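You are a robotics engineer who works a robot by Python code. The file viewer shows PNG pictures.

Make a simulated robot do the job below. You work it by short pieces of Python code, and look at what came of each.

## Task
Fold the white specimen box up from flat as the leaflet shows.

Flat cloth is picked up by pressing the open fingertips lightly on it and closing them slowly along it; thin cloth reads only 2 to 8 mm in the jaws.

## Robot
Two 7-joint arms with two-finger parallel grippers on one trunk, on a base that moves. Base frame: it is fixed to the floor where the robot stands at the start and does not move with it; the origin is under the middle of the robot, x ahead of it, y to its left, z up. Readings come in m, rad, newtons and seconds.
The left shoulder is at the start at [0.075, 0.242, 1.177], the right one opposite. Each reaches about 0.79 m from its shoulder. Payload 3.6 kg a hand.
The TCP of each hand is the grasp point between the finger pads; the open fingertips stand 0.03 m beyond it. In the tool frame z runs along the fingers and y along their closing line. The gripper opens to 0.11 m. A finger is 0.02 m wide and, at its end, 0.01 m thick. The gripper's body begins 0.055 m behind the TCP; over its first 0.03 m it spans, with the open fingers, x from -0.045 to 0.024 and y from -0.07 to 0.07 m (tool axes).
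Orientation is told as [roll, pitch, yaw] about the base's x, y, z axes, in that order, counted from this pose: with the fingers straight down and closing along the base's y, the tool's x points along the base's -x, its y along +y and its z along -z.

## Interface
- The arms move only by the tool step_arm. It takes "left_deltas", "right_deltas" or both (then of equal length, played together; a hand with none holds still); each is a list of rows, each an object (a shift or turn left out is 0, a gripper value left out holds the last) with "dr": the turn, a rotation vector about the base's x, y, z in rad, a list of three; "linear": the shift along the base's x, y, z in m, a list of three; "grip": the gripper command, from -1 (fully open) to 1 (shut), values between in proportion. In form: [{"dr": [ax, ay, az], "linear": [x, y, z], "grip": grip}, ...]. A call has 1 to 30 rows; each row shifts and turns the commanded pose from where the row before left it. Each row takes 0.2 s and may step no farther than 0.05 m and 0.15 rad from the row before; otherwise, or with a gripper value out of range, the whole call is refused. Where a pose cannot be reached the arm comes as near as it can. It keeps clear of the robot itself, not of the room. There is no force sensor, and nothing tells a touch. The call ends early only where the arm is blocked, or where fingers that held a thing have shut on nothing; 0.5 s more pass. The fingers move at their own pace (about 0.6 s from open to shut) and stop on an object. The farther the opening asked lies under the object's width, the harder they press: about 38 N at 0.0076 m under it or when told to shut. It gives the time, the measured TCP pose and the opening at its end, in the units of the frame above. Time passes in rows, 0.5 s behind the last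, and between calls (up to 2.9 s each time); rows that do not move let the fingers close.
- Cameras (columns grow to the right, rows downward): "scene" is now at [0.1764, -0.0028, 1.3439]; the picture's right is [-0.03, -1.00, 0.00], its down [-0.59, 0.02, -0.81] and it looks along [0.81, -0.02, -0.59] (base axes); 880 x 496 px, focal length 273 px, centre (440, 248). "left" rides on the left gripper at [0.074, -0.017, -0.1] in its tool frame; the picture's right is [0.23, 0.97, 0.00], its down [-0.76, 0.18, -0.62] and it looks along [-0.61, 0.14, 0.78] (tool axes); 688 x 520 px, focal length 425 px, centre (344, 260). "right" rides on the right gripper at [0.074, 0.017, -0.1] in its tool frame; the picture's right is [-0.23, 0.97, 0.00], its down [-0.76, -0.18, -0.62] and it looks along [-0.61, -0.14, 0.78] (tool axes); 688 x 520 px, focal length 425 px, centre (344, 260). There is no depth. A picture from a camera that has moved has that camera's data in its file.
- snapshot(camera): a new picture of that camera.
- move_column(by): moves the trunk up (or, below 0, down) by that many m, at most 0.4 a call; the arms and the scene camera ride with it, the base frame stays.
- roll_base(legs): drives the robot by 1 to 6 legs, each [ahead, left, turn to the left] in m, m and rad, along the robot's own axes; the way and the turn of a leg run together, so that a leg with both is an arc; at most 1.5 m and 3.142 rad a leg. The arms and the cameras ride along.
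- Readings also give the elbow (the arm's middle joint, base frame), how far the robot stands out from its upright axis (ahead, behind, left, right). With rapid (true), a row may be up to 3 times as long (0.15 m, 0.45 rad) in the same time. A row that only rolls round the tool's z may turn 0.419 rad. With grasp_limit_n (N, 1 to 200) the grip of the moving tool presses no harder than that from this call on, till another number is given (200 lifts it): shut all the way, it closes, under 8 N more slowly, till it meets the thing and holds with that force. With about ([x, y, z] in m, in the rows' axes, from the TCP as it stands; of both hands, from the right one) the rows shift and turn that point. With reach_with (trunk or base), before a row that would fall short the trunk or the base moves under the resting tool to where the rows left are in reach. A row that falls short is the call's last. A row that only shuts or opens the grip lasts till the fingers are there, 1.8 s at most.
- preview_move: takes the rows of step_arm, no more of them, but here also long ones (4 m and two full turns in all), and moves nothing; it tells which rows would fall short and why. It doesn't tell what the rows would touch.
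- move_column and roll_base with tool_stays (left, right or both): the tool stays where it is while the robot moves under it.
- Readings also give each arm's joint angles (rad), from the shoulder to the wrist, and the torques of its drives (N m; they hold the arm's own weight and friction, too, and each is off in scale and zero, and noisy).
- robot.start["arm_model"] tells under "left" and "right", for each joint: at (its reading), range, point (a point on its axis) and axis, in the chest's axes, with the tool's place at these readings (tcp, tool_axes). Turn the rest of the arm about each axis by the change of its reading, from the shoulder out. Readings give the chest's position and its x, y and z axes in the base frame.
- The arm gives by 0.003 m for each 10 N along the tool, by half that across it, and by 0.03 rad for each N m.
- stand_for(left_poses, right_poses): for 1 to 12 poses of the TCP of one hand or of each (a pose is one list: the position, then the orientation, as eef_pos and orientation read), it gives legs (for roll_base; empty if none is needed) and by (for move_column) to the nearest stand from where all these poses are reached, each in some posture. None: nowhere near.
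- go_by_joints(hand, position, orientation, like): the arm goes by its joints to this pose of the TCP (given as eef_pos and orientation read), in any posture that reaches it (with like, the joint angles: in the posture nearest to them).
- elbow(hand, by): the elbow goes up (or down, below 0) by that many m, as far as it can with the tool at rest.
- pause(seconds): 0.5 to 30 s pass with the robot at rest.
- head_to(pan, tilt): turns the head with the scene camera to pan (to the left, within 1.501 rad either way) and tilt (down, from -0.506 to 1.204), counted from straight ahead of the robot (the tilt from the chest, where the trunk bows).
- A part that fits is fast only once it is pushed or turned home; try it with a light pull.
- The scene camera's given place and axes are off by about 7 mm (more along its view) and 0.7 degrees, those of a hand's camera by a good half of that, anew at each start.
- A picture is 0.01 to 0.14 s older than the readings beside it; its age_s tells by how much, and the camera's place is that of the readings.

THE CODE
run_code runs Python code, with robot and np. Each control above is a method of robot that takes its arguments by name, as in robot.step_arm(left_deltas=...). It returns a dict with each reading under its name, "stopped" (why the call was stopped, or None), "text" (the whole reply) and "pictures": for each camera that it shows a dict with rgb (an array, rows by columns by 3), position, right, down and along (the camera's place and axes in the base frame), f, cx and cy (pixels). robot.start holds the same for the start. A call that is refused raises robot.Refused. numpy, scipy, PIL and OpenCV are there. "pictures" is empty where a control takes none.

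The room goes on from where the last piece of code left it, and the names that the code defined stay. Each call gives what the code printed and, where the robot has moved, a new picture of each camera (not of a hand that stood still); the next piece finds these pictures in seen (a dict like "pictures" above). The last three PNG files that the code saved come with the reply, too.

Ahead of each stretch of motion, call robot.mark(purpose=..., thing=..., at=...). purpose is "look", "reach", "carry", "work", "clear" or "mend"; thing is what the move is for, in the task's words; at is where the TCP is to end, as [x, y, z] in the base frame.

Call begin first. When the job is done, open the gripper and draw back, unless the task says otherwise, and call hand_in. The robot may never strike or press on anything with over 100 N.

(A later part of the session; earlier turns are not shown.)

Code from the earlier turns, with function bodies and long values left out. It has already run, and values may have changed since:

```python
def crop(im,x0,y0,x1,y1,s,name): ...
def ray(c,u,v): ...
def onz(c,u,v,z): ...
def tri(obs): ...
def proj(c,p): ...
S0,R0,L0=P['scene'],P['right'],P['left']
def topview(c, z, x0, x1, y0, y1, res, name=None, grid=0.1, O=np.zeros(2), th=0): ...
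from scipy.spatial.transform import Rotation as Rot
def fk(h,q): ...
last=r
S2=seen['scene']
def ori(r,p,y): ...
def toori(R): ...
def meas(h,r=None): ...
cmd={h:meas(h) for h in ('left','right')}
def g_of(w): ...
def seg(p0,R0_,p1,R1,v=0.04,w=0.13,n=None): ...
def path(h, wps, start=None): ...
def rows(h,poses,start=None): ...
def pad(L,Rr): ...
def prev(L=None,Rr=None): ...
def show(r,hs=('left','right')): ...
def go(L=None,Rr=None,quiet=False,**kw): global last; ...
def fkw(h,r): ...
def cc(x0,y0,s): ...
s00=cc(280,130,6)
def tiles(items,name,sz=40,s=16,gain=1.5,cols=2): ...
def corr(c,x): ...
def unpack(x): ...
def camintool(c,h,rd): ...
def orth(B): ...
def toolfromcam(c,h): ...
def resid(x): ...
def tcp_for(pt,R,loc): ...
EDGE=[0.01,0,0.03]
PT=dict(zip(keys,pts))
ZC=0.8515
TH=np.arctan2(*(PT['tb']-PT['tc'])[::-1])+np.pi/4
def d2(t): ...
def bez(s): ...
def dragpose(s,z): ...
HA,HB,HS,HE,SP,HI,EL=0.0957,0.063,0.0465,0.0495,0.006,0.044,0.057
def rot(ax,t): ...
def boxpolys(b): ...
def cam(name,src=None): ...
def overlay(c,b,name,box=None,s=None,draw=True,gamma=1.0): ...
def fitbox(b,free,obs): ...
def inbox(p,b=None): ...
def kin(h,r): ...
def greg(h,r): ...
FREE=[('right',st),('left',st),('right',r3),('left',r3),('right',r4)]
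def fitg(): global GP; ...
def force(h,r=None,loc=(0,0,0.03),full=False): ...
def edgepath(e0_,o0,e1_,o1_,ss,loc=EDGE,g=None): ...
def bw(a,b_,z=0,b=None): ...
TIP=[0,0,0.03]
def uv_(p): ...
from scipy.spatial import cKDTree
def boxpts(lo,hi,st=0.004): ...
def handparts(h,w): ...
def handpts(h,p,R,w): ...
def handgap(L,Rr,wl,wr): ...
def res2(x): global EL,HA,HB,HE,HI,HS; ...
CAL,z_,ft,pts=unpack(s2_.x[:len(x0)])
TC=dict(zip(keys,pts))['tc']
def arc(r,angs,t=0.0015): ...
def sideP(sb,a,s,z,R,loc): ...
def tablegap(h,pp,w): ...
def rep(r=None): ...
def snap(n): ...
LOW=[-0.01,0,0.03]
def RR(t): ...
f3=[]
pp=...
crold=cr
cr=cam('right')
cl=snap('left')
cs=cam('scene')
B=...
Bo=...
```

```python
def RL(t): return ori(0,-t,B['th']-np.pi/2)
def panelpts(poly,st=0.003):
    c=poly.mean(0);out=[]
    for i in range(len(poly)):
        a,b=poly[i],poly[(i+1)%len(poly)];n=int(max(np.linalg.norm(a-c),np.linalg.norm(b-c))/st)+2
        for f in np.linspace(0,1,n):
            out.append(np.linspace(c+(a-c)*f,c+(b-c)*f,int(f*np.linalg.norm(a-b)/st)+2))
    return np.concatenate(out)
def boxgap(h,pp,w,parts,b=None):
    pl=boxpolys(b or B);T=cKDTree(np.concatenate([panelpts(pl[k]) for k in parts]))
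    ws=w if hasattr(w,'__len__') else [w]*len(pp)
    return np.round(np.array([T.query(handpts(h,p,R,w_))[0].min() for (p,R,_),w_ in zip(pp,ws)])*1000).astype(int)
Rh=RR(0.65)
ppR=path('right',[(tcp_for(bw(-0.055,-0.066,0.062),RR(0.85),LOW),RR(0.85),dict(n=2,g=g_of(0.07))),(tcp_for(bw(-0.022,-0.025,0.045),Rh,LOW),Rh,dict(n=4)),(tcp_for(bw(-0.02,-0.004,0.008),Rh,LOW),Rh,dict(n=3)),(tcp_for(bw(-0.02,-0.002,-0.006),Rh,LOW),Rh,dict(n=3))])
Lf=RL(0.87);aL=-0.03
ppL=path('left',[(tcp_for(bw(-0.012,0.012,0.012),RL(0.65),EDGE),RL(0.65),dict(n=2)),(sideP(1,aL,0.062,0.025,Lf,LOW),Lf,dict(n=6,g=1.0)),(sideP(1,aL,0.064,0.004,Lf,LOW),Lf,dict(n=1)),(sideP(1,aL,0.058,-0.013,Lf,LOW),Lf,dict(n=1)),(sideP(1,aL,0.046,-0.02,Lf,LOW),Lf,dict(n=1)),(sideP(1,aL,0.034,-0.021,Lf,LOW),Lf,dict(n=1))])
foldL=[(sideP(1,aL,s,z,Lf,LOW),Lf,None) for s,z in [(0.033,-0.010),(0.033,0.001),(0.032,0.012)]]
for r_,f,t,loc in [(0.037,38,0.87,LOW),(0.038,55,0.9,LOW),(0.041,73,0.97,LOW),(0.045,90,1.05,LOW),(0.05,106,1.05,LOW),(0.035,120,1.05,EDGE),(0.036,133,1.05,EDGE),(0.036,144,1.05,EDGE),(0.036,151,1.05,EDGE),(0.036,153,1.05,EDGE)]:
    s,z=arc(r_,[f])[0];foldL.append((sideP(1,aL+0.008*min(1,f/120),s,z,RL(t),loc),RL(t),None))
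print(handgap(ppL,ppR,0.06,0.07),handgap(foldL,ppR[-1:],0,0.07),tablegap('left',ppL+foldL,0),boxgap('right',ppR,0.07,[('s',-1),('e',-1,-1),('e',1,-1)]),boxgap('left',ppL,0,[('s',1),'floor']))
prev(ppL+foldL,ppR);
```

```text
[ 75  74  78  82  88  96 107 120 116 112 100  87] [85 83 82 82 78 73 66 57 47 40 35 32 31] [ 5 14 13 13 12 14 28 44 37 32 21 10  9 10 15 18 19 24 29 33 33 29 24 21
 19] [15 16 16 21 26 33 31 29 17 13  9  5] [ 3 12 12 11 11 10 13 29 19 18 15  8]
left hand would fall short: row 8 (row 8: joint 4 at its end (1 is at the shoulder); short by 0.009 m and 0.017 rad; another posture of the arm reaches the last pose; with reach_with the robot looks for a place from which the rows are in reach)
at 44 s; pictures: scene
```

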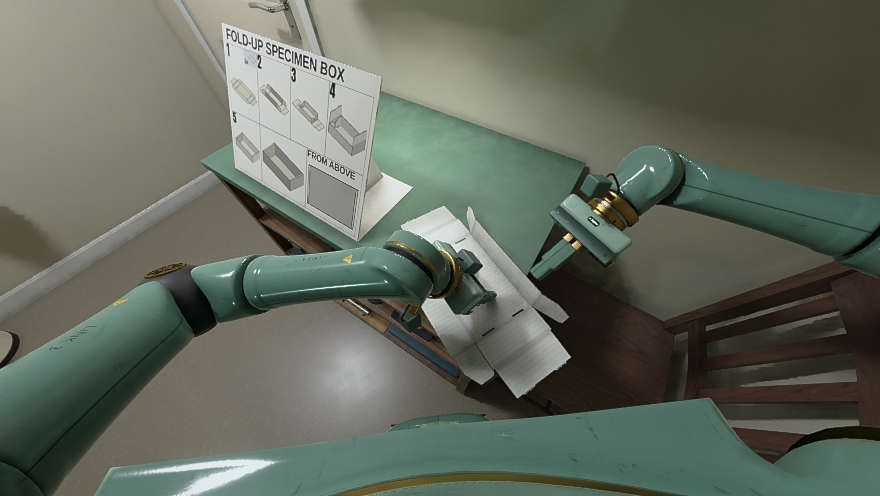

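```python
ppL=path('left',[(tcp_for(bw(-0.012,0.012,0.012),RL(0.65),EDGE),RL(0.65),dict(n=2)),(sideP(1,-0.004,0.05,0.021,Lf,LOW),Lf,dict(n=6,g=1.0)),(sideP(1,-0.01,0.06,0.003,Lf,LOW),Lf,dict(n=1)),(sideP(1,-0.016,0.056,-0.013,Lf,LOW),Lf,dict(n=1)),(sideP(1,-0.024,0.046,-0.02,Lf,LOW),Lf,dict(n=1)),(sideP(1,aL,0.034,-0.021,Lf,LOW),Lf,dict(n=1))])
ppR=path('right',[(tcp_for(bw(-0.055,-0.066,0.062),RR(0.85),LOW),RR(0.85),dict(n=2,g=g_of(0.07))),(tcp_for(bw(-0.022,-0.022,0.045),Rh,LOW),Rh,dict(n=4)),(tcp_for(bw(-0.02,0.0,0.008),RR(0.62),LOW),RR(0.62),dict(n=3)),(tcp_for(bw(-0.02,0.0,-0.006),RR(0.62),LOW),RR(0.62),dict(n=3))])
print(handgap(foldL,ppR[-1:],0,0.07),tablegap('left',ppL+foldL,0),boxgap('right',ppR,0.07,[('s',-1)]),boxgap('left',ppL,0,[('s',1),'floor']))
if 'every row' in prev(ppL+foldL,ppR)['text'] and tablegap('left',ppL+foldL,0).min()>=4:
    robot.mark(purpose="reach",thing="left long side and floor of the white specimen box",at=ppL[-1][0].tolist())
    r=go(ppL,ppR);rep()
```

```text
[82 81 80 80 76 71 65 55 46 39 34 31 30] [ 5 14 13 12 10  9 12 24 25 24 18 10  9 10 15 18 19 24 29 33 33 29 24 21
 19] [15 16 17 22 28 35 34 30 16 12  8  5] [ 3 12 11 10  9  8  7 17 15 17 15  8]
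every row is in reach
t 46.6 stopped None
left [0.441  0.008  0.8436] [-0.006, -0.865, -1.117] open 0.0002 err mm [-1.   0.8  1.4] rot [0.003 0.006 0.004]
   q [0.709, 0.738, -1.454, 2.358, 0.511, -1.018, 0.805] tq [6.66, 0.79, 3.31, 5.31, -0.17, 0.38, 0.06] elb [0.3496, 0.4294, 0.9664]
right [ 0.5113 -0.1099  0.8811] [0.001, 0.624, -1.126] open 0.0697 err mm [2.  0.8 5.4] rot [ 0.004  0.001 -0.001]
   q [1.272, 0.859, -1.494, 2.012, -1.782, 1.262, -1.36] tq [6.54, 3.04, 1.06, -0.85, -1.02, 0.44, -0.07] elb [0.4207, -0.4626, 1.0789]
left fk-cmd [-0.3  0.9  2.2] F [ 2.2 -1.6 -1.4] edge in box [-30.  110.6 -34.1]
right fk-cmd [1.9 0.5 6. ] F [ 1.3  0.6 14.5] edge in box [-18.1  16.   11.7]
at 47 s; pictures: scene, right, left
```

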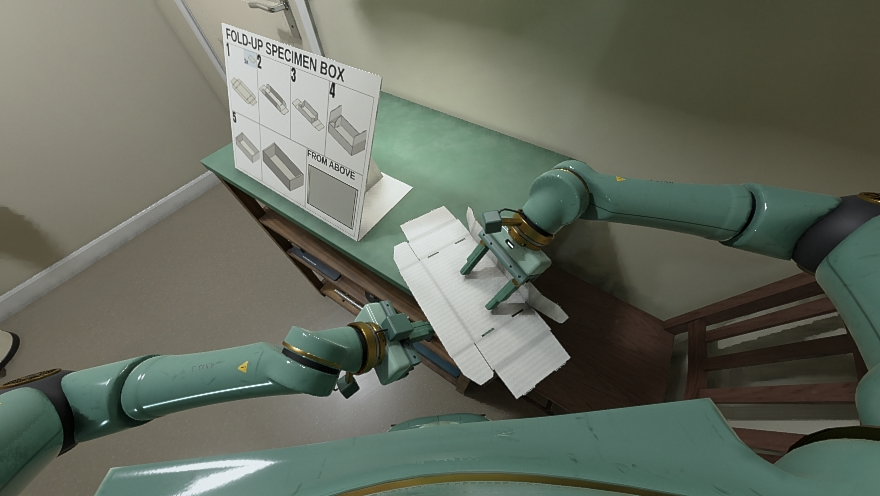

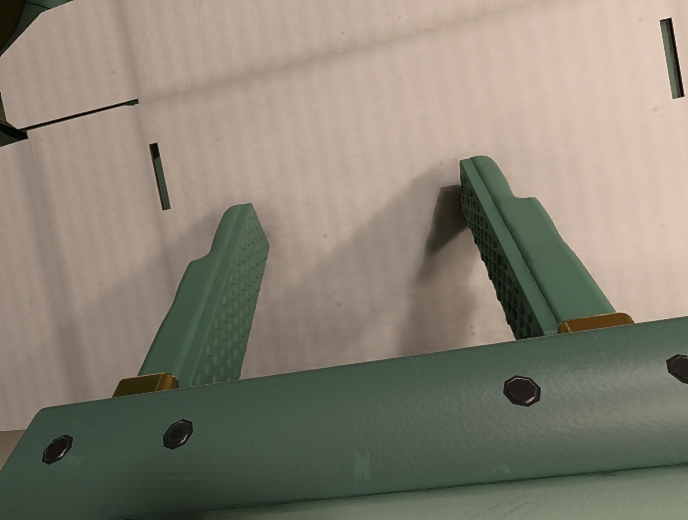

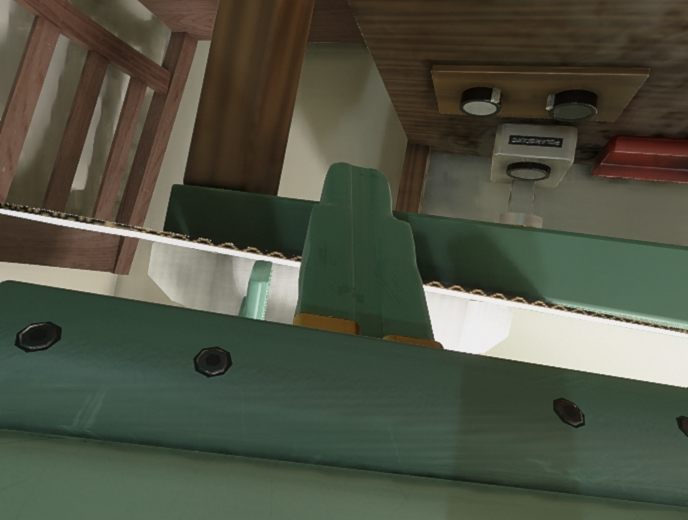

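```python
FREE.append(('left',last));fitg()
robot.mark(purpose="work",thing="left long side of the white specimen box",at=foldL[-1][0].tolist())
r=go(foldL,None);rep()
cr=snap('right');cl=snap('left');B[('s',1)]=np.radians(147);overlay(cr,B,'a.png');overlay(snap('scene'),B,'b.png')
```

```text
t 49.6 stopped None
left [ 0.4806 -0.0529  0.8978] [-0.004, -1.053, -1.124] open 0.0002 err mm [-0.3  3.   5. ] rot [-0.004  0.    -0.001]
   q [0.763, 0.564, -1.367, 2.281, 0.51, -0.97, 0.801] tq [8.15, -1.33, 3.11, 2.24, -0.18, -0.04, 0.03] elb [0.3793, 0.3816, 0.9476]
left fk-cmd [-0.5  3.5  4. ] F [-1.9  4.   6.1] edge in box [-21.   34.6  21.7]
right fk-cmd [1.8 0.6 5.9] F [ 2.3  0.2 14.5] edge in box [-18.1  16.1  11.6]
a.png (0, 0, 688, 400) 2
b.png (376, 179, 595, 423) 4
at 50 s; pictures: scene, left, a.png, b.png
```

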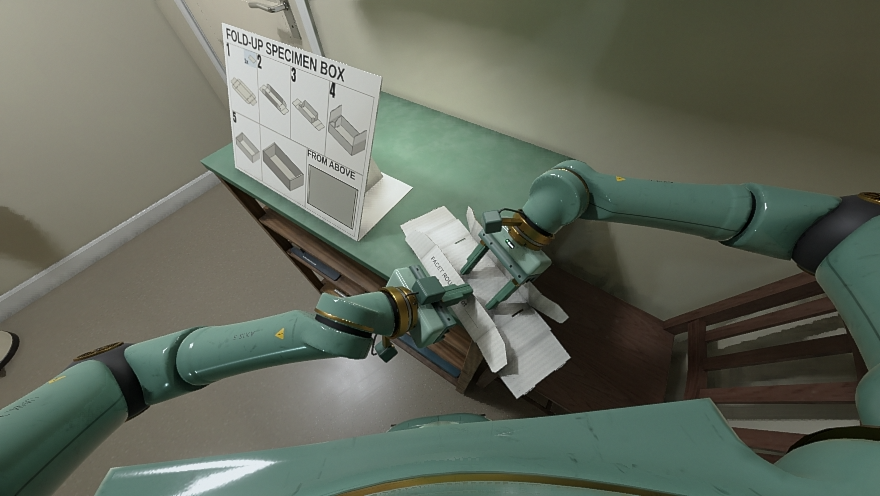

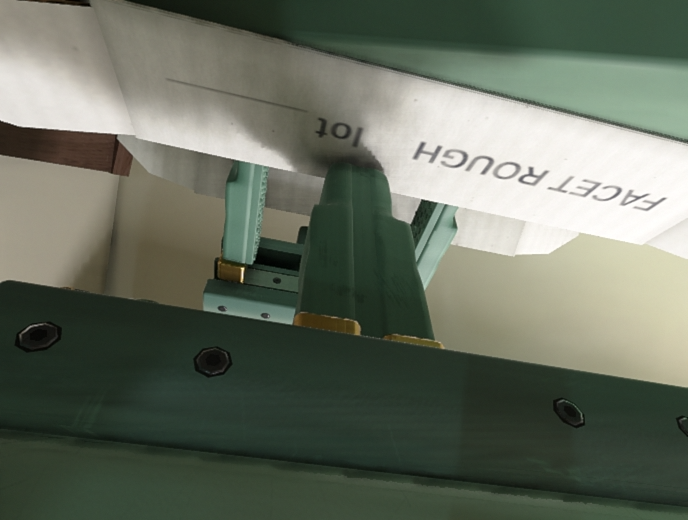

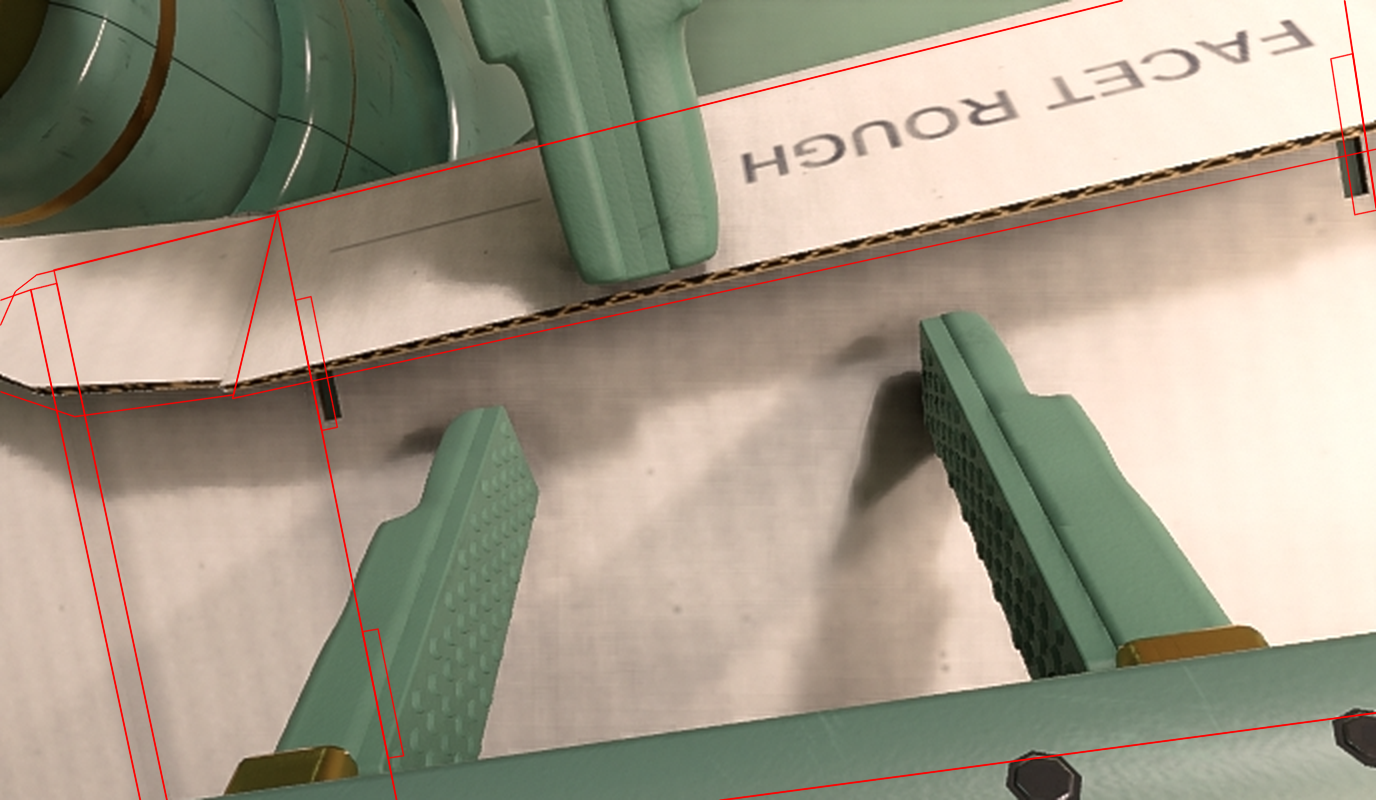

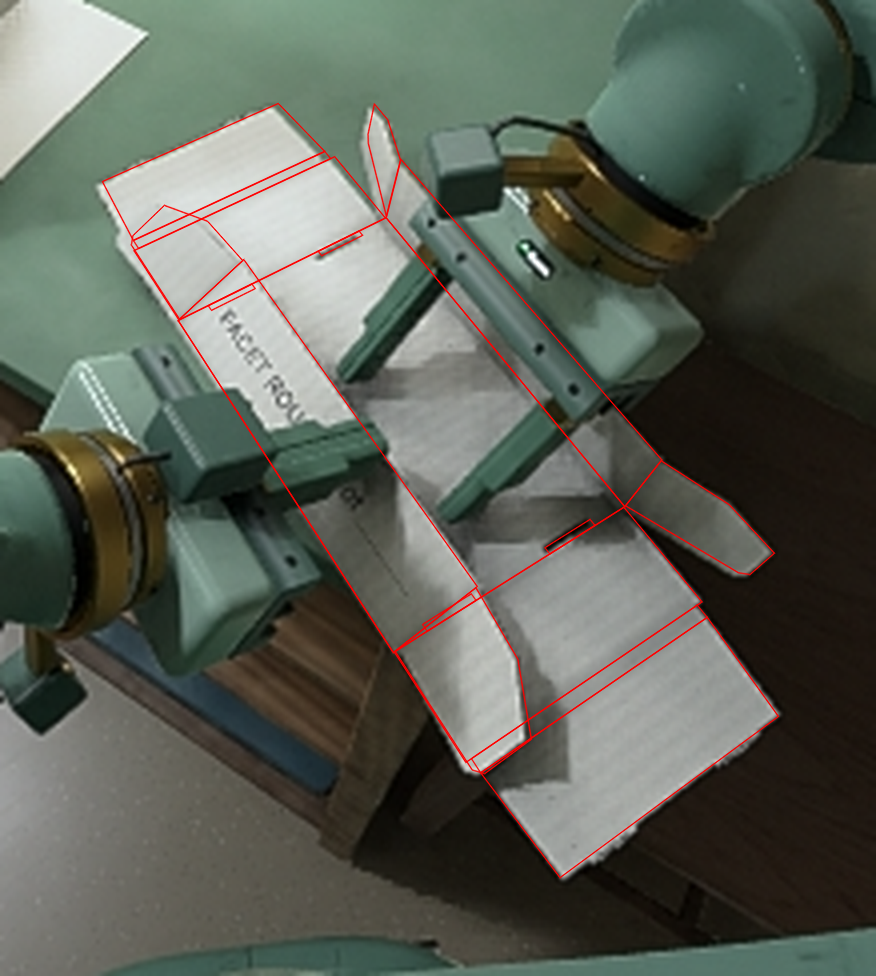

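```python
s,z=arc(0.037,[159])[0]
r=go([(sideP(1,-0.022,s,z,RL(1.05),EDGE),RL(1.05),None)],None);rep()
last=robot.pause(seconds=3.0);rep()
cP=snap('right');overlay(cP,B,'c.png')
pp=[(sideP(1,a,s,z,RL(t),EDGE),RL(t),None) for a,s,z,t in [(-0.022,-0.027,0.025,1.05),(-0.022,-0.017,0.036,1.03),(-0.022,-0.003,0.042,1.0),(-0.021,0.011,0.047,0.96),(-0.016,0.014,0.058,0.9)]]
robot.mark(purpose="clear",thing="left long side of the white specimen box",at=pp[-1][0].tolist())
r=go(pp,None);rep()
cr=snap('right');B[('s',1)]=np.radians(82);overlay(cr,B,'a.png');overlay(snap('scene'),B,'b.png')
```

```text
t 50.9 stopped None
left [ 0.4807 -0.0551  0.8947] [-0.003, -1.052, -1.124] open 0.0002 err mm [-1.4  3.1  4.9] rot [-0.002  0.    -0.001]
   q [0.761, 0.557, -1.368, 2.271, 0.504, -0.965, 0.798] tq [6.54, -2.13, 2.48, 1.71, -0.12, 0.15, 0.02] elb [0.3777, 0.3766, 0.9509]
left fk-cmd [-2.9  3.4  6.8] F [-3.2  8.8  8.4] edge in box [-23.1  32.9  21.5]
right fk-cmd [-1.   0.1  6.7] F [ 2.5 -0.3 14.3] edge in box [-20.8  16.8  12.4]
left fk-cmd [-2.4  2.7  5. ] F [-1.   5.3  4.7] edge in box [-23.   32.2  19.7]
right fk-cmd [-0.6 -0.5  7. ] F [ 1.7 -2.2 15.4] edge in box [-20.8  16.1  12.6]
c.png (0, 0, 688, 400) 2
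t 55.7 stopped None
left [ 0.4682 -0.0154  0.9401] [-0.003, -0.902, -1.127] open 0.0002 err mm [-0.2  0.3  4.1] rot [-0.003  0.001 -0.003]
   q [0.934, 0.641, -1.346, 2.471, 0.843, -1.272, 0.935] tq [8.27, -0.18, 4.05, 3.82, -0.33, 0.41, 0.02] elb [0.4061, 0.4016, 0.9909]
left fk-cmd [-1.2  1.7  5.2] F [ 1.4 -0.2 -0.2] edge in box [-16.5  78.7  63.2]
right fk-cmd [-0.1  0.4  7.3] F [ 0.9 -1.2 15.5] edge in box [-19.9  16.8  13. ]
a.png (0, 0, 688, 400) 2
b.png (376, 179, 595, 423) 4
at 56 s; pictures: scene, left, c.png, a.png, b.png
```

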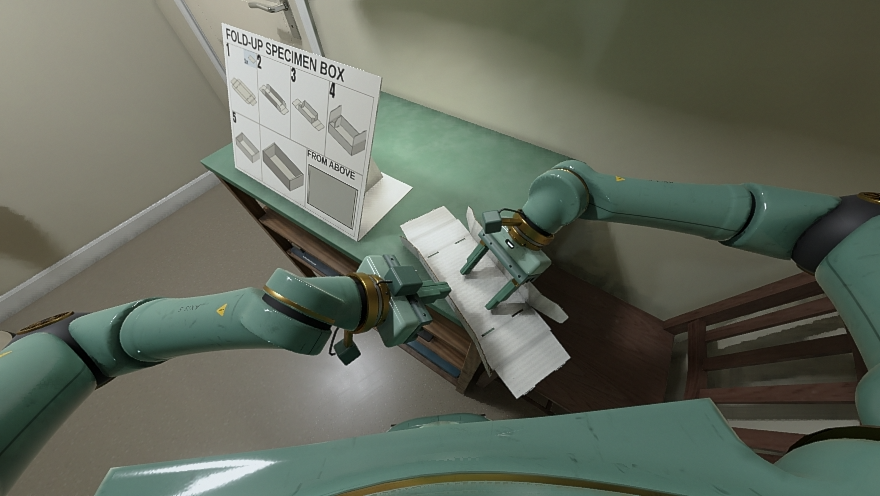

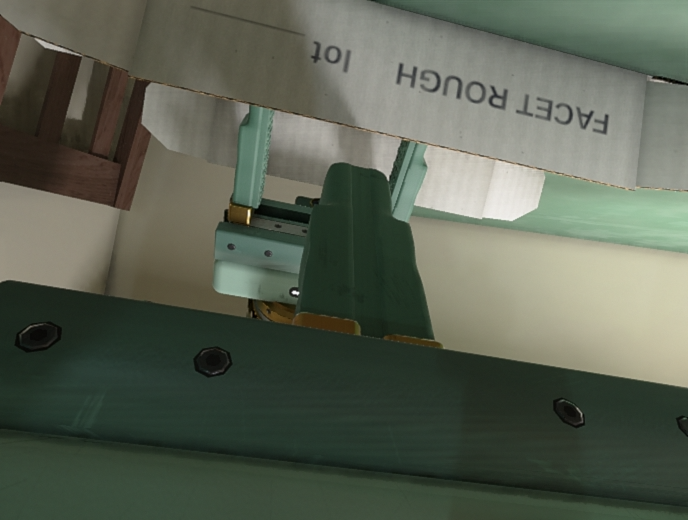

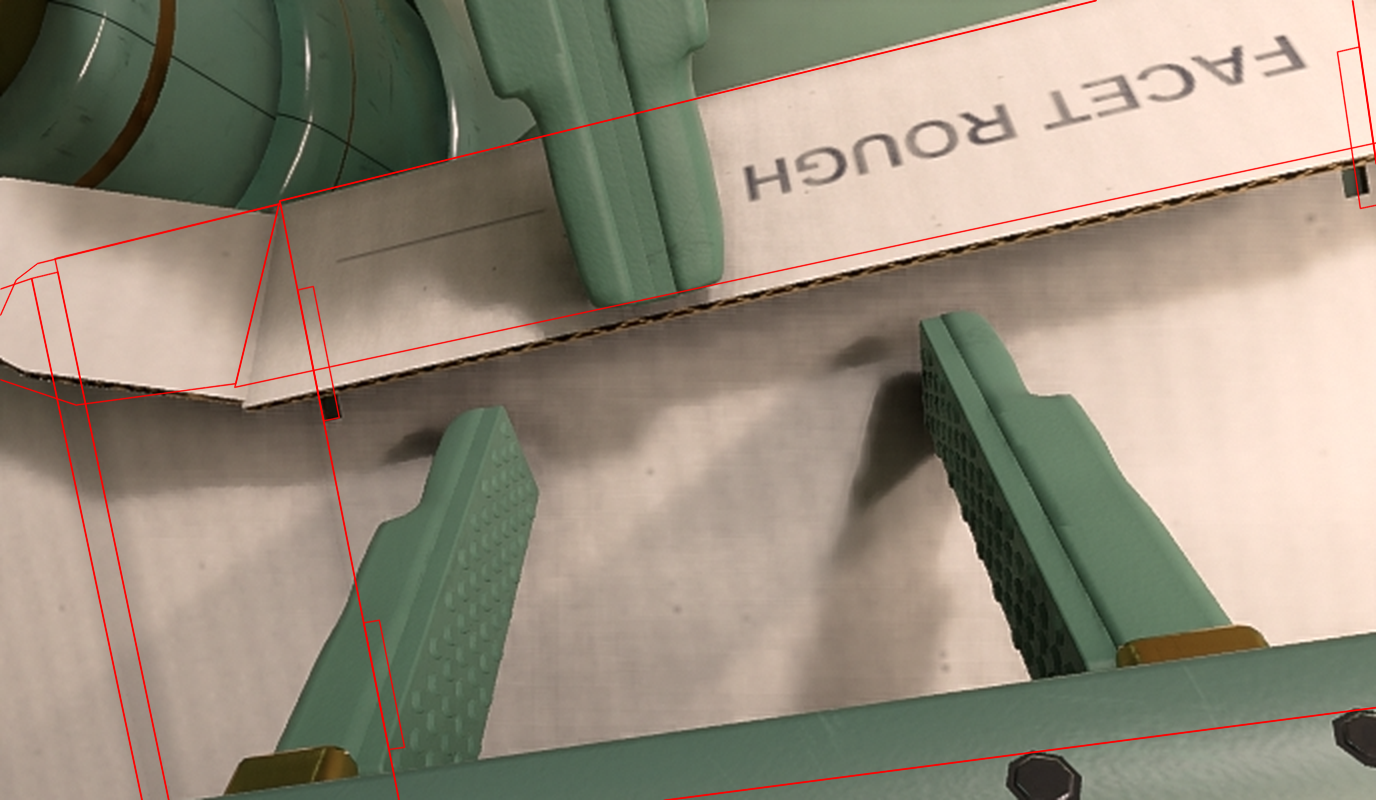

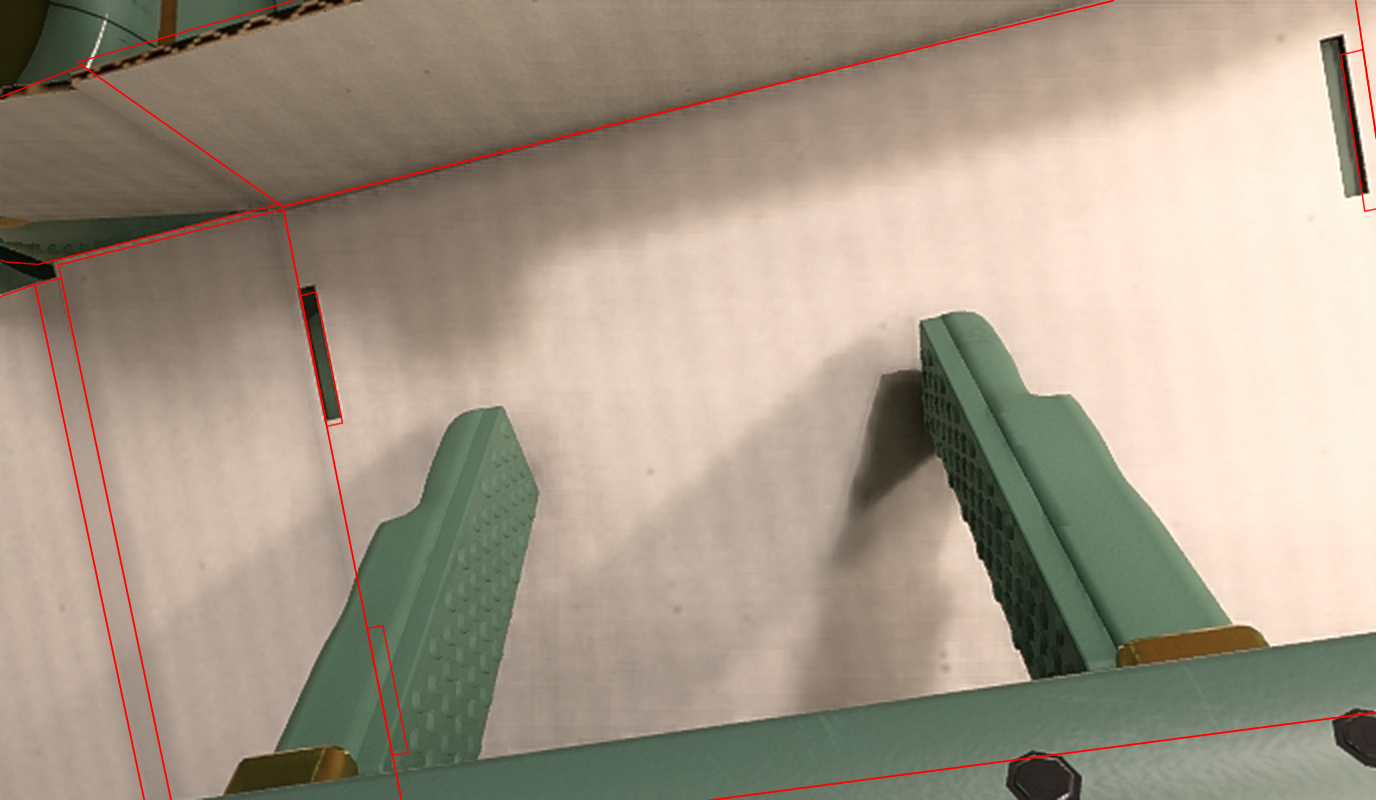

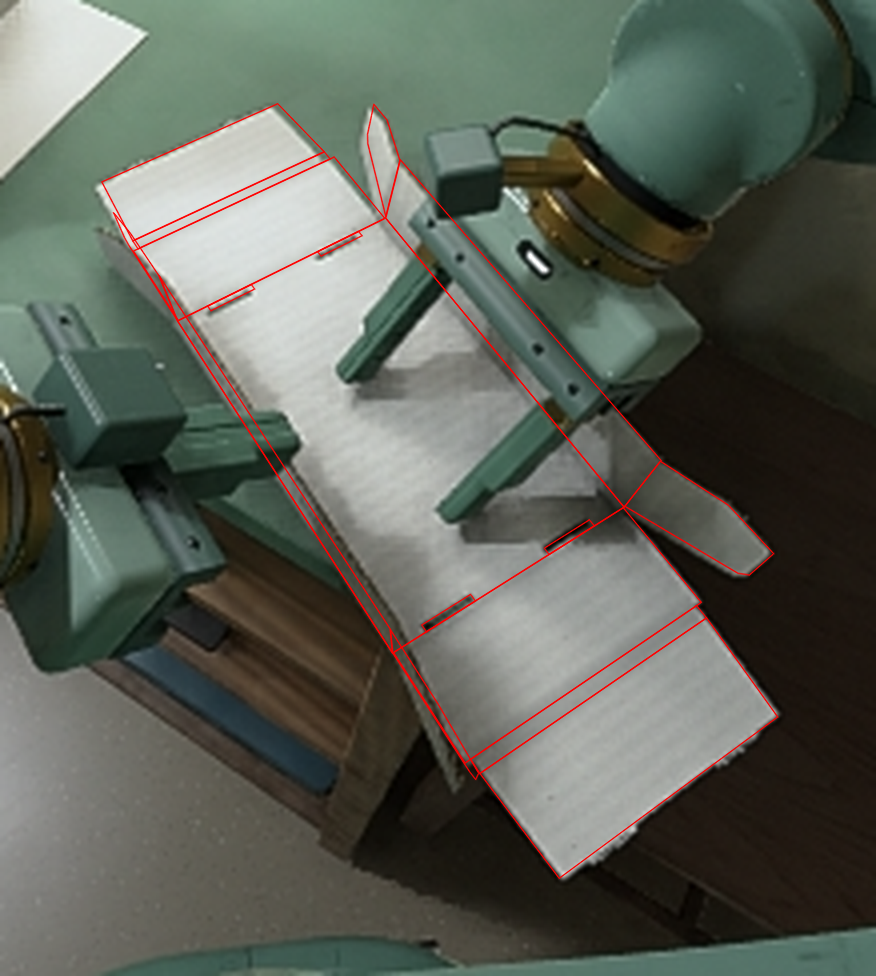

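```python
B.update({('s',1):np.radians(85),('e',1,1):np.radians(-10),('e',-1,1):np.radians(-10)});B.update(x=0.5228,y=-0.0928,th=0.447)
th2=TH+np.pi/2;c2=TC+0.125*d2(TH)
B2=dict(B);B2.update(x=c2[0],y=c2[1],th=th2)
aP,bP,zP=0.055,0.0645,0.014
Rp=ori(0,0,B['th']-np.pi)
ppL=path('left',[(tcp_for(bw(aP,bP+0.002,0.062),Rp,TIP),Rp,dict(n=13,g=g_of(0.036))),(tcp_for(bw(aP,bP,zP),Rp,TIP),Rp,dict(n=3))])
REr=ori(0,0.3,th2-np.pi)
ppR=path('right',[(tcp_for(bw(-0.02,-0.02,0.062),RR(0.62),LOW),RR(0.62),dict(n=3)),(tcp_for(bw(-0.14,-0.045,0.075,B2),REr,TIP),REr,dict(n=6,g=-1.0))])
turn=[]
for s in (1-np.cos(np.linspace(0,np.pi,15)[1:]))/2:
    Bs=dict(x=B['x']+(c2[0]-B['x'])*s,y=B['y']+(c2[1]-B['y'])*s,th=B['th']+(th2-B['th'])*s);R=ori(0,0,Bs['th']-np.pi)
    turn.append((tcp_for(bw(aP,bP,zP+0.002*min(1,6*s,6*(1-s)),Bs),R,TIP),R,None))
WALLS=[('s',1),('s',-1)]+[('e',a,b) for a in (1,-1) for b in (1,-1)]
print(handgap(ppL+turn,ppR,0.036,0.11),boxgap('left',ppL,0.036,WALLS),boxgap('right',ppR,0.11,WALLS))
prev(ppL+turn,ppR);
```

```text
[ 70  60  57  79 102 109 112 117 124 116 110 107 104 108 110 109 110 112
 115 119 121 122 122 122 123 123 123 123 123 123] [14 14 14 14 15 16 17 18 19 21 22 23 24 17 16 16] [27 39 47 26 20 25 34 46 62]
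every row is in reach
at 56 s; pictures: scene
```

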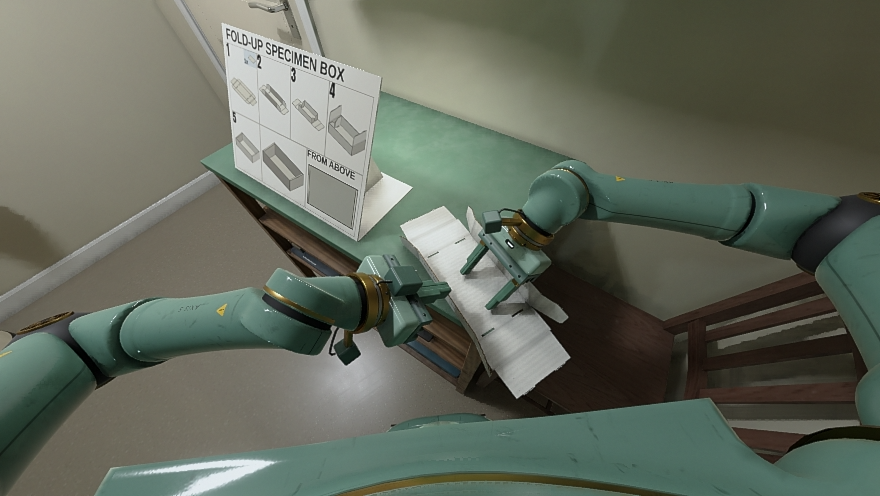

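```python
c0_,c2_=corr(S0,CAL['s']),corr(S2,CAL['s'])
LT=tri([(c0_,*s00(808,285)),(c2_,210+857/5,15+308/5)])[0];LTL=tri([(c0_,*s00(170,88)),(c2_,210+56/5,15+35/5)])[0]
LB=onz(c2_,210+738/5,15+1133/5,0.85);LBL=onz(c2_,210+124/5,15+765/5,0.85);print(LT,LTL,LB,LBL)
LEAF=cKDTree(np.concatenate([panelpts(np.array([LB,LT,LTL,LBL]),0.006),panelpts(np.array([LB,[*PT['lf'],0.853],np.r_[PT['lf'],0.853]+LBL-LB,LBL]),0.006)]))
def leafgap(h,pp,w): return np.round(np.array([LEAF.query(handpts(h,p,R,w))[0].min() for p,R,_ in pp])*1000).astype(int)
g=leafgap('left',ppL+turn,0.036);print(g)
if g.min()>20:
    robot.mark(purpose="reach",thing="left long side of the white specimen box",at=ppL[-1][0].tolist())
    r=go(ppL,ppR);rep()
    overlay(snap('left'),B,'a.png')
```

```text
[0.784  0.0415 1.1014] [1.0199 0.3694 1.1146] [0.6382 0.1325 0.85  ] [0.9028 0.4668 0.85  ]
[175 169 163 159 157 155 145 135 126 118 110 106 104  98  92  87  88  90
  96 107 121 138 156 174 183 188 193 197 200 201]
t 59.7 stopped None
left [ 0.5464 -0.0094  0.8979] [-0.003, 0.002, -2.694] open 0.0358 err mm [1.9 1.5 2.4] rot [ 0.004 -0.001  0.001]
   q [1.566, 0.213, -1.682, 1.785, 1.934, -1.768, -0.559] tq [15.04, -1.42, 6.55, 0.87, 0.06, -0.02, 0.05] elb [0.5217, 0.2777, 1.1248]
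right [ 0.5973 -0.2307  0.9546] [-0.005, 0.298, -1.454] open 0.11 err mm [ 1.   1.7 -0.6] rot [-0.003  0.005 -0.003]
   q [1.56, 1.014, -1.494, 1.923, -1.93, 1.592, -1.278] tq [12.86, 0.63, 6.82, -0.26, 0.08, -0.04, 0.0] elb [0.4035, -0.4966, 1.1466]
left fk-cmd [0.9 1.9 3.1] F [ 3.6 -0.5 -2.2] edge in box [66.7 65.9 17.1]
right fk-cmd [ 0.7  3.  -0.1] F [ 0.8  0.3 -1.4] edge in box [  13.7 -137.9   77.8]
a.png (0, 0, 688, 400) 2
at 60 s; pictures: scene, right, left, a.png
```

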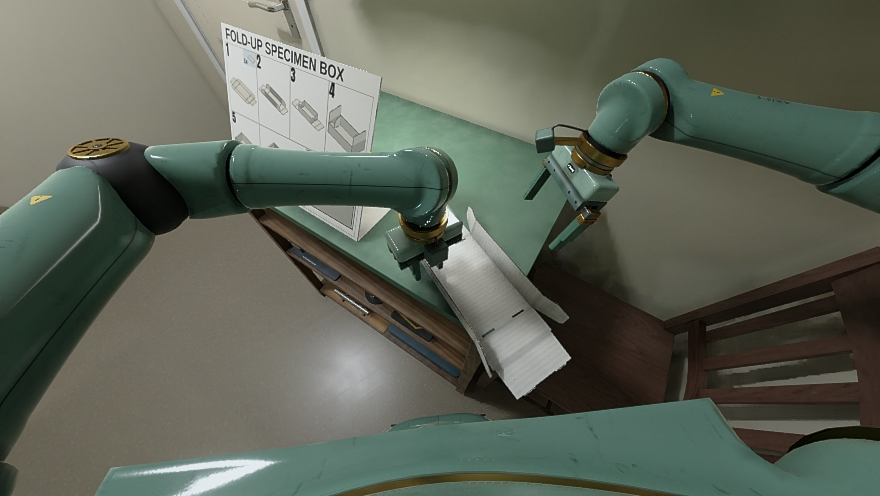

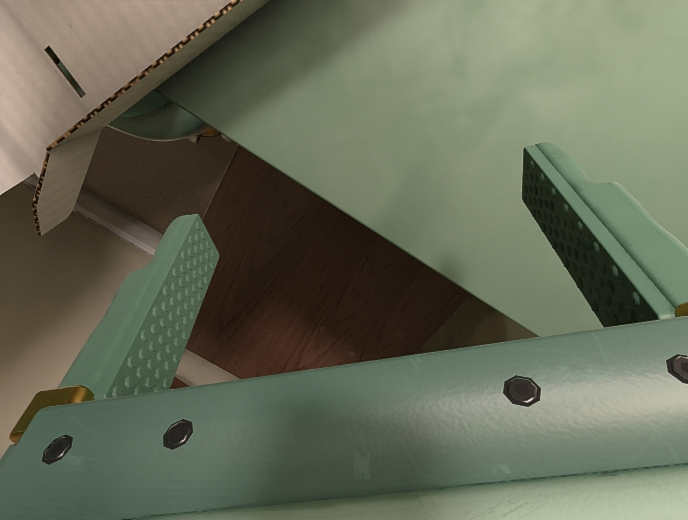

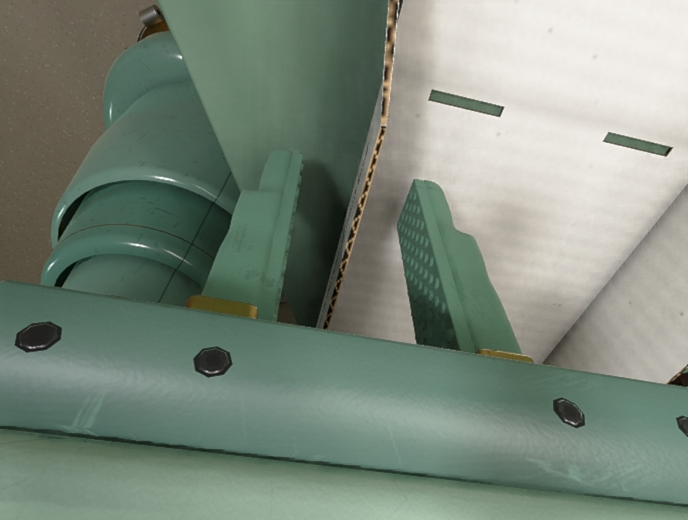

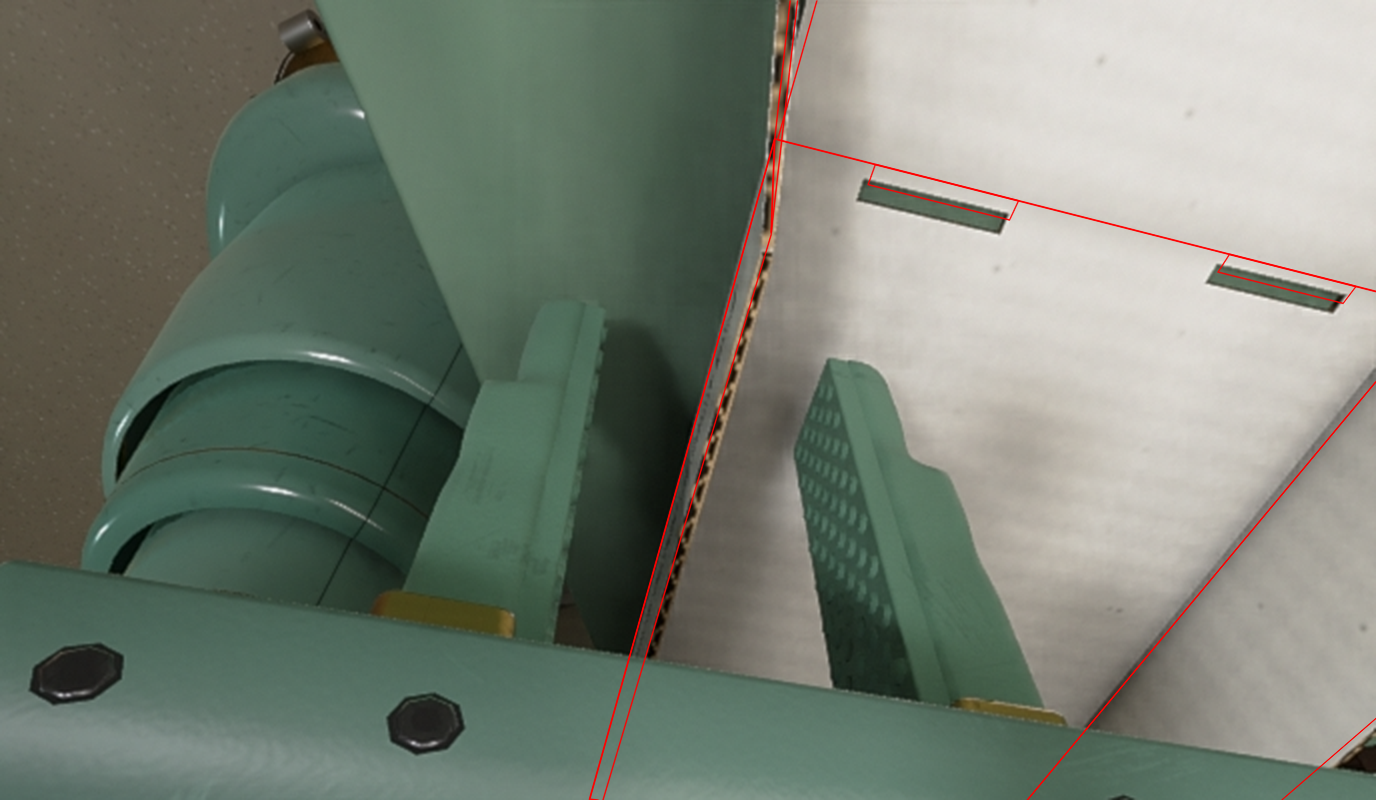

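```python
FREE+= [('left',last),('right',last)];fitg()
robot.mark(purpose="carry",thing="white specimen box",at=turn[-1][0].tolist())
r=go([(*cmd['left'],1.0)]+turn,None,grasp_limit_n=25);rep()
B=dict(B2);B[('s',1)]=np.pi/2
overlay(snap('right'),B,'a.png');overlay(snap('scene'),B,'b.png')
```

```text
t 64.3 stopped None
left [ 0.464  -0.0423  0.8981] [-0.005, 0.0, -1.444] open 0.0013 err mm [1.  1.  2.6] rot [-0.001  0.005  0.006]
   q [1.707, 0.065, -1.85, 1.953, 1.913, -1.567, 0.92] tq [13.03, -1.57, 5.32, 0.45, 0.21, 0.1, 0.07] elb [0.5305, 0.2334, 1.1636]
left fk-cmd [0.8 1.7 3.3] F [1.8 0.  0.2] edge in box [-28.1  81.2  17.3]
right fk-cmd [0.1 2.3 0.5] F [ 0.6  0.  -2.7] edge in box [  12.9 -138.3   78.4]
a.png (0, 0, 688, 400) 2
b.png (341, 195, 603, 354) 5
at 64 s; pictures: scene, left, a.png, b.png
```

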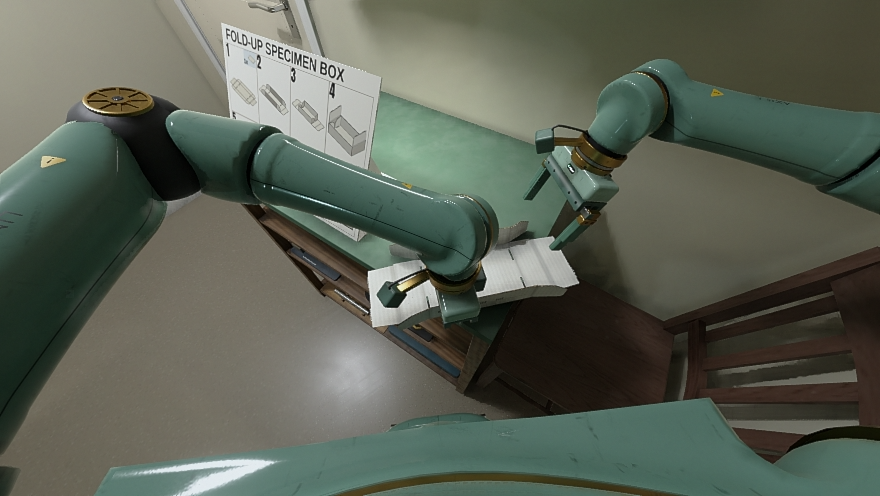

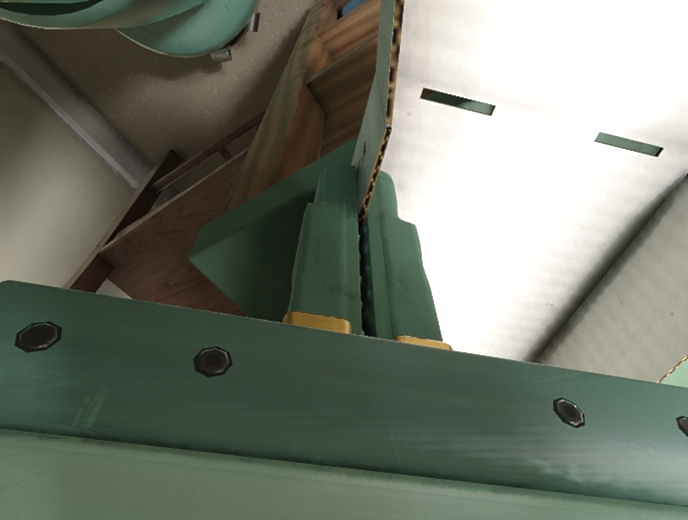

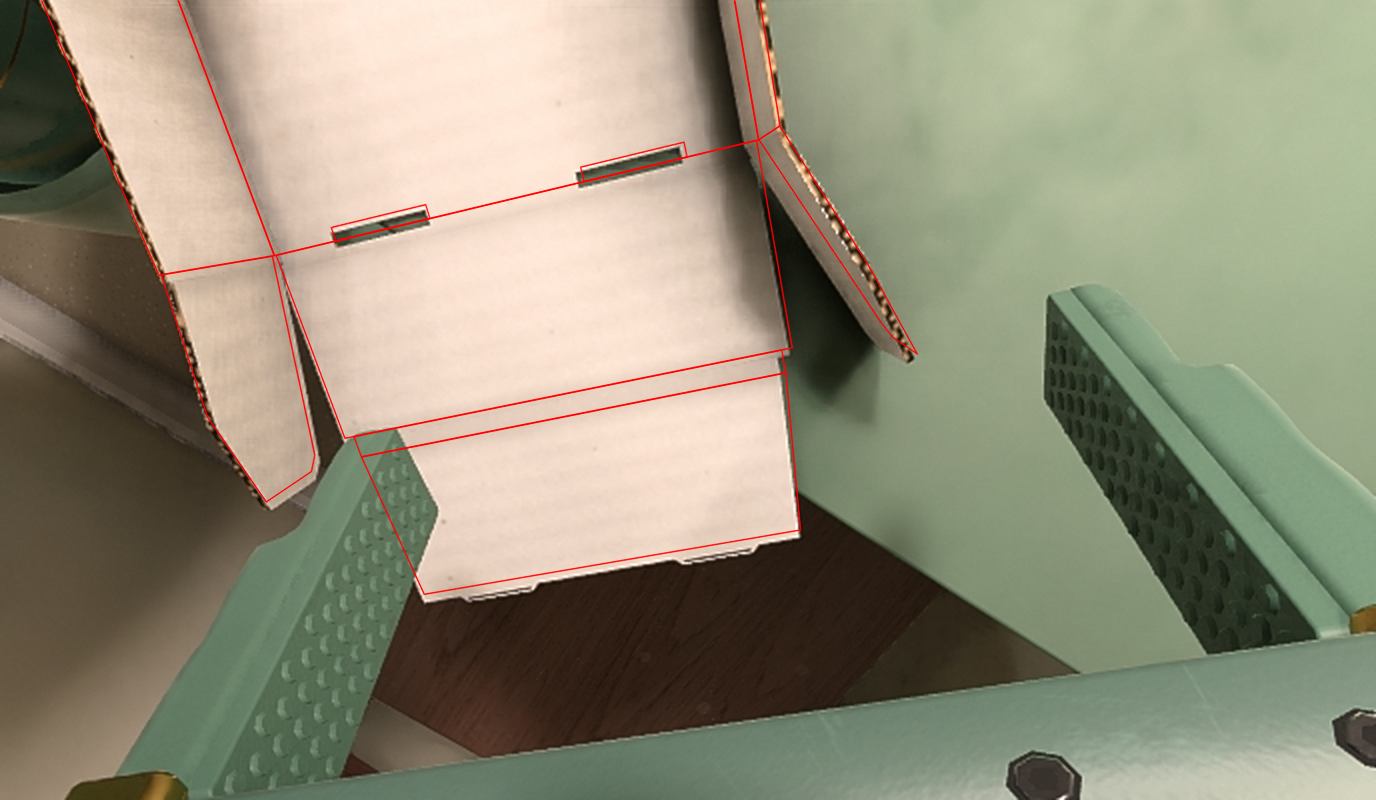

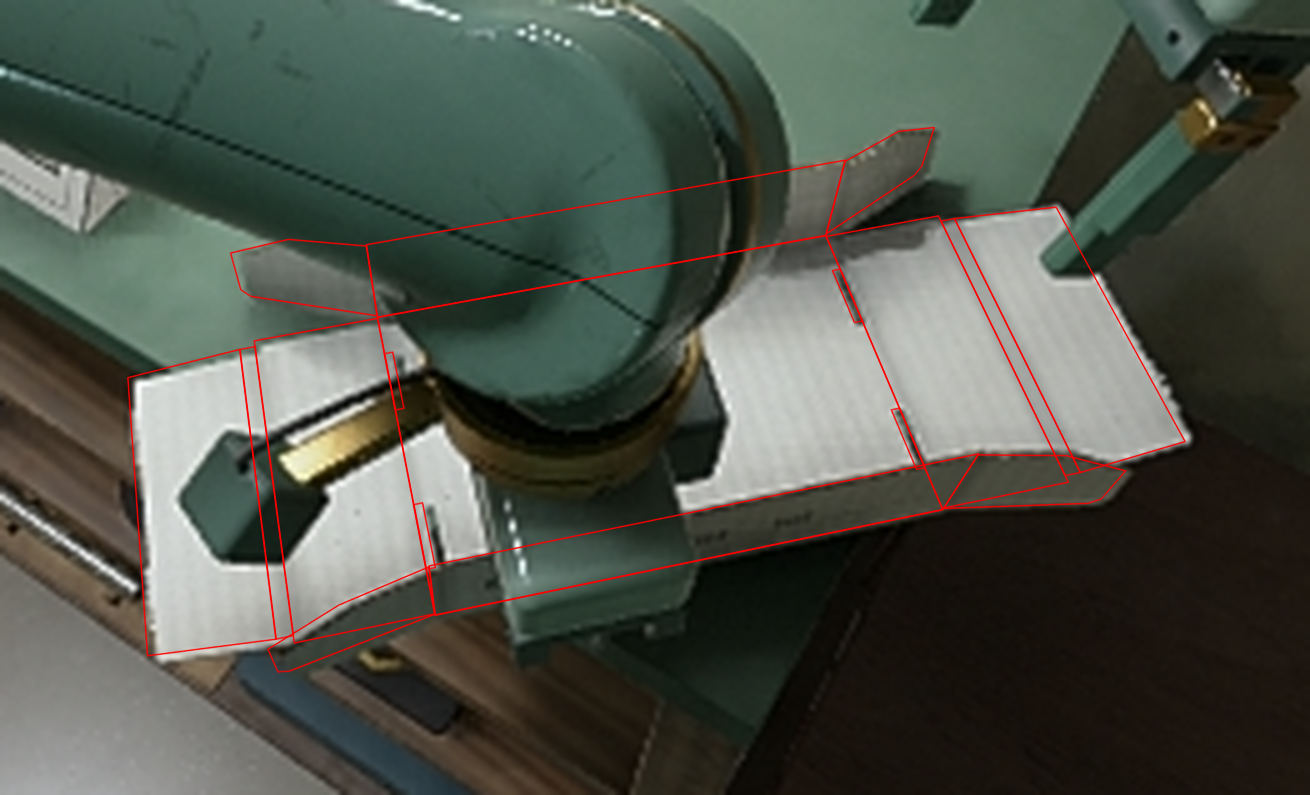

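```python
_bp=boxpolys
def boxpolys(b):
    out=_bp(b);Rb=Rot.from_euler('xyz',[b.get('rx',0),b.get('ry',0),b['th']]).as_matrix()
    for sa in (1,-1):
        for sb in (1,-1): out['slot',sa,sb]=(np.array([[.0895,.0198,0],[.0895,.045,0],[.0928,.045,0],[.0928,.0198,0]])*[sa,sb,1])@Rb.T+[b['x'],b['y'],b.get('z',ZC)]
    return out
cr=snap('right');cl=cam('left')
B=fitbox(B,['x','y','th',('s',-1),('e',-1,-1),('e',-1,1)],[(cr,('i',-1),1,(212.5,301)),(cr,('i',-1),2,(400,268.5)),(cr,('slot',-1,1),1,(166,117)),(cr,('slot',-1,-1),1,(340.5,74)),(cr,('s',-1),2,(389,66)),(cr,('e',-1,-1),3,(454,180)),(cr,('e',-1,1),3,(136,254)),(cl,('slot',1,1),1,(420,98)),(cl,('slot',1,-1),1,(659,157))])
def earpose(h,sa,s1,b1,psi,w,z,lean=0.3):
    # (s1,b1): leading pad corner of the far finger
    sm=s1+w/2*np.sin(psi);bm=b1+w/2*np.cos(psi)
    R=ori(0,-sa*lean,B['th']-np.pi-sa*psi)
    return tcp_for(bw(sa*(HA+sm),bm,z),R,EDGE if sa<0 else LOW),R
def earplan(h,sa,send):
    K=[(0.026,-0.091,0.15,0.11,0.062,None),(0.026,-0.091,0.29,0.11,0.043,None),(0.026,-0.089,0.42,0.11,0.025,None),(0.026,-0.075,0.45,0.11,0.02,None),(0.025,-0.055,0.45,0.11,0.02,None),(0.024,-0.036,0.45,0.11,0.02,None),(0.022,-0.023,0.42,0.11,0.02,None),(0.021,-0.022,0.29,0.11,0.02,None),(0.021,-0.023,0.15,0.11,0.02,None),
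       (0.022,-0.029,0.04,0.098,0.02,1),(0.021,-0.032,0,0.082,0.02,1),(0.016,-0.033,0,0.07,0.02,1),(0.008,-0.032,0,0.064,0.02,1),(-0.004,-0.032,0,0.064,0.02,None),(-0.016,-0.032,0,0.064,0.02,None),(send,-0.032,0,0.064,0.02,None)]
    return [(*earpose(h,sa,*k[:5]),g_of(k[3]) if k[5] else None) for k in K],[k[3] for k in K]
cmd['right']=(cmd['right'][0]+[0.0005,0.002,0],cmd['right'][1]);cmd['left']=(cmd['left'][0]+[0.001,0.0015,0.0025],cmd['left'][1])
ppR,ws=earplan('right',-1,-0.026)
print(handgap(None,ppR,0.0,0.11),boxgap('right',ppR,ws,[('e',-1,1)]),boxgap('right',ppR,ws,[('e',-1,-1)]))
prev(None,ppR);
```

```text
{'x': 0.5325, 'y': -0.0924, 'th': 1.6983, ('s', -1): np.float64(85.0), ('e', -1, -1): np.float64(-23.7), ('e', -1, 1): np.float64(-9.1)} res [ 0.7 -0.   0.6 -0.5 -0.3 -1.1 -1.1 -1.4  0.4  2.3  1.6  2.3  0.1  1.9
  2.3 -1.5 -2.5 -3. ]
[111 111 111 108 102  98  95  91  84  81  79  74  67  56  44  35] [47 49 55 45 28 18 12 10 11  0  3 14 18 16 15 15] [24 13 11  0  5 21 33 35 35 32 29 26 24 19 19 19]
every row is in reach
at 64 s; pictures: scene
```

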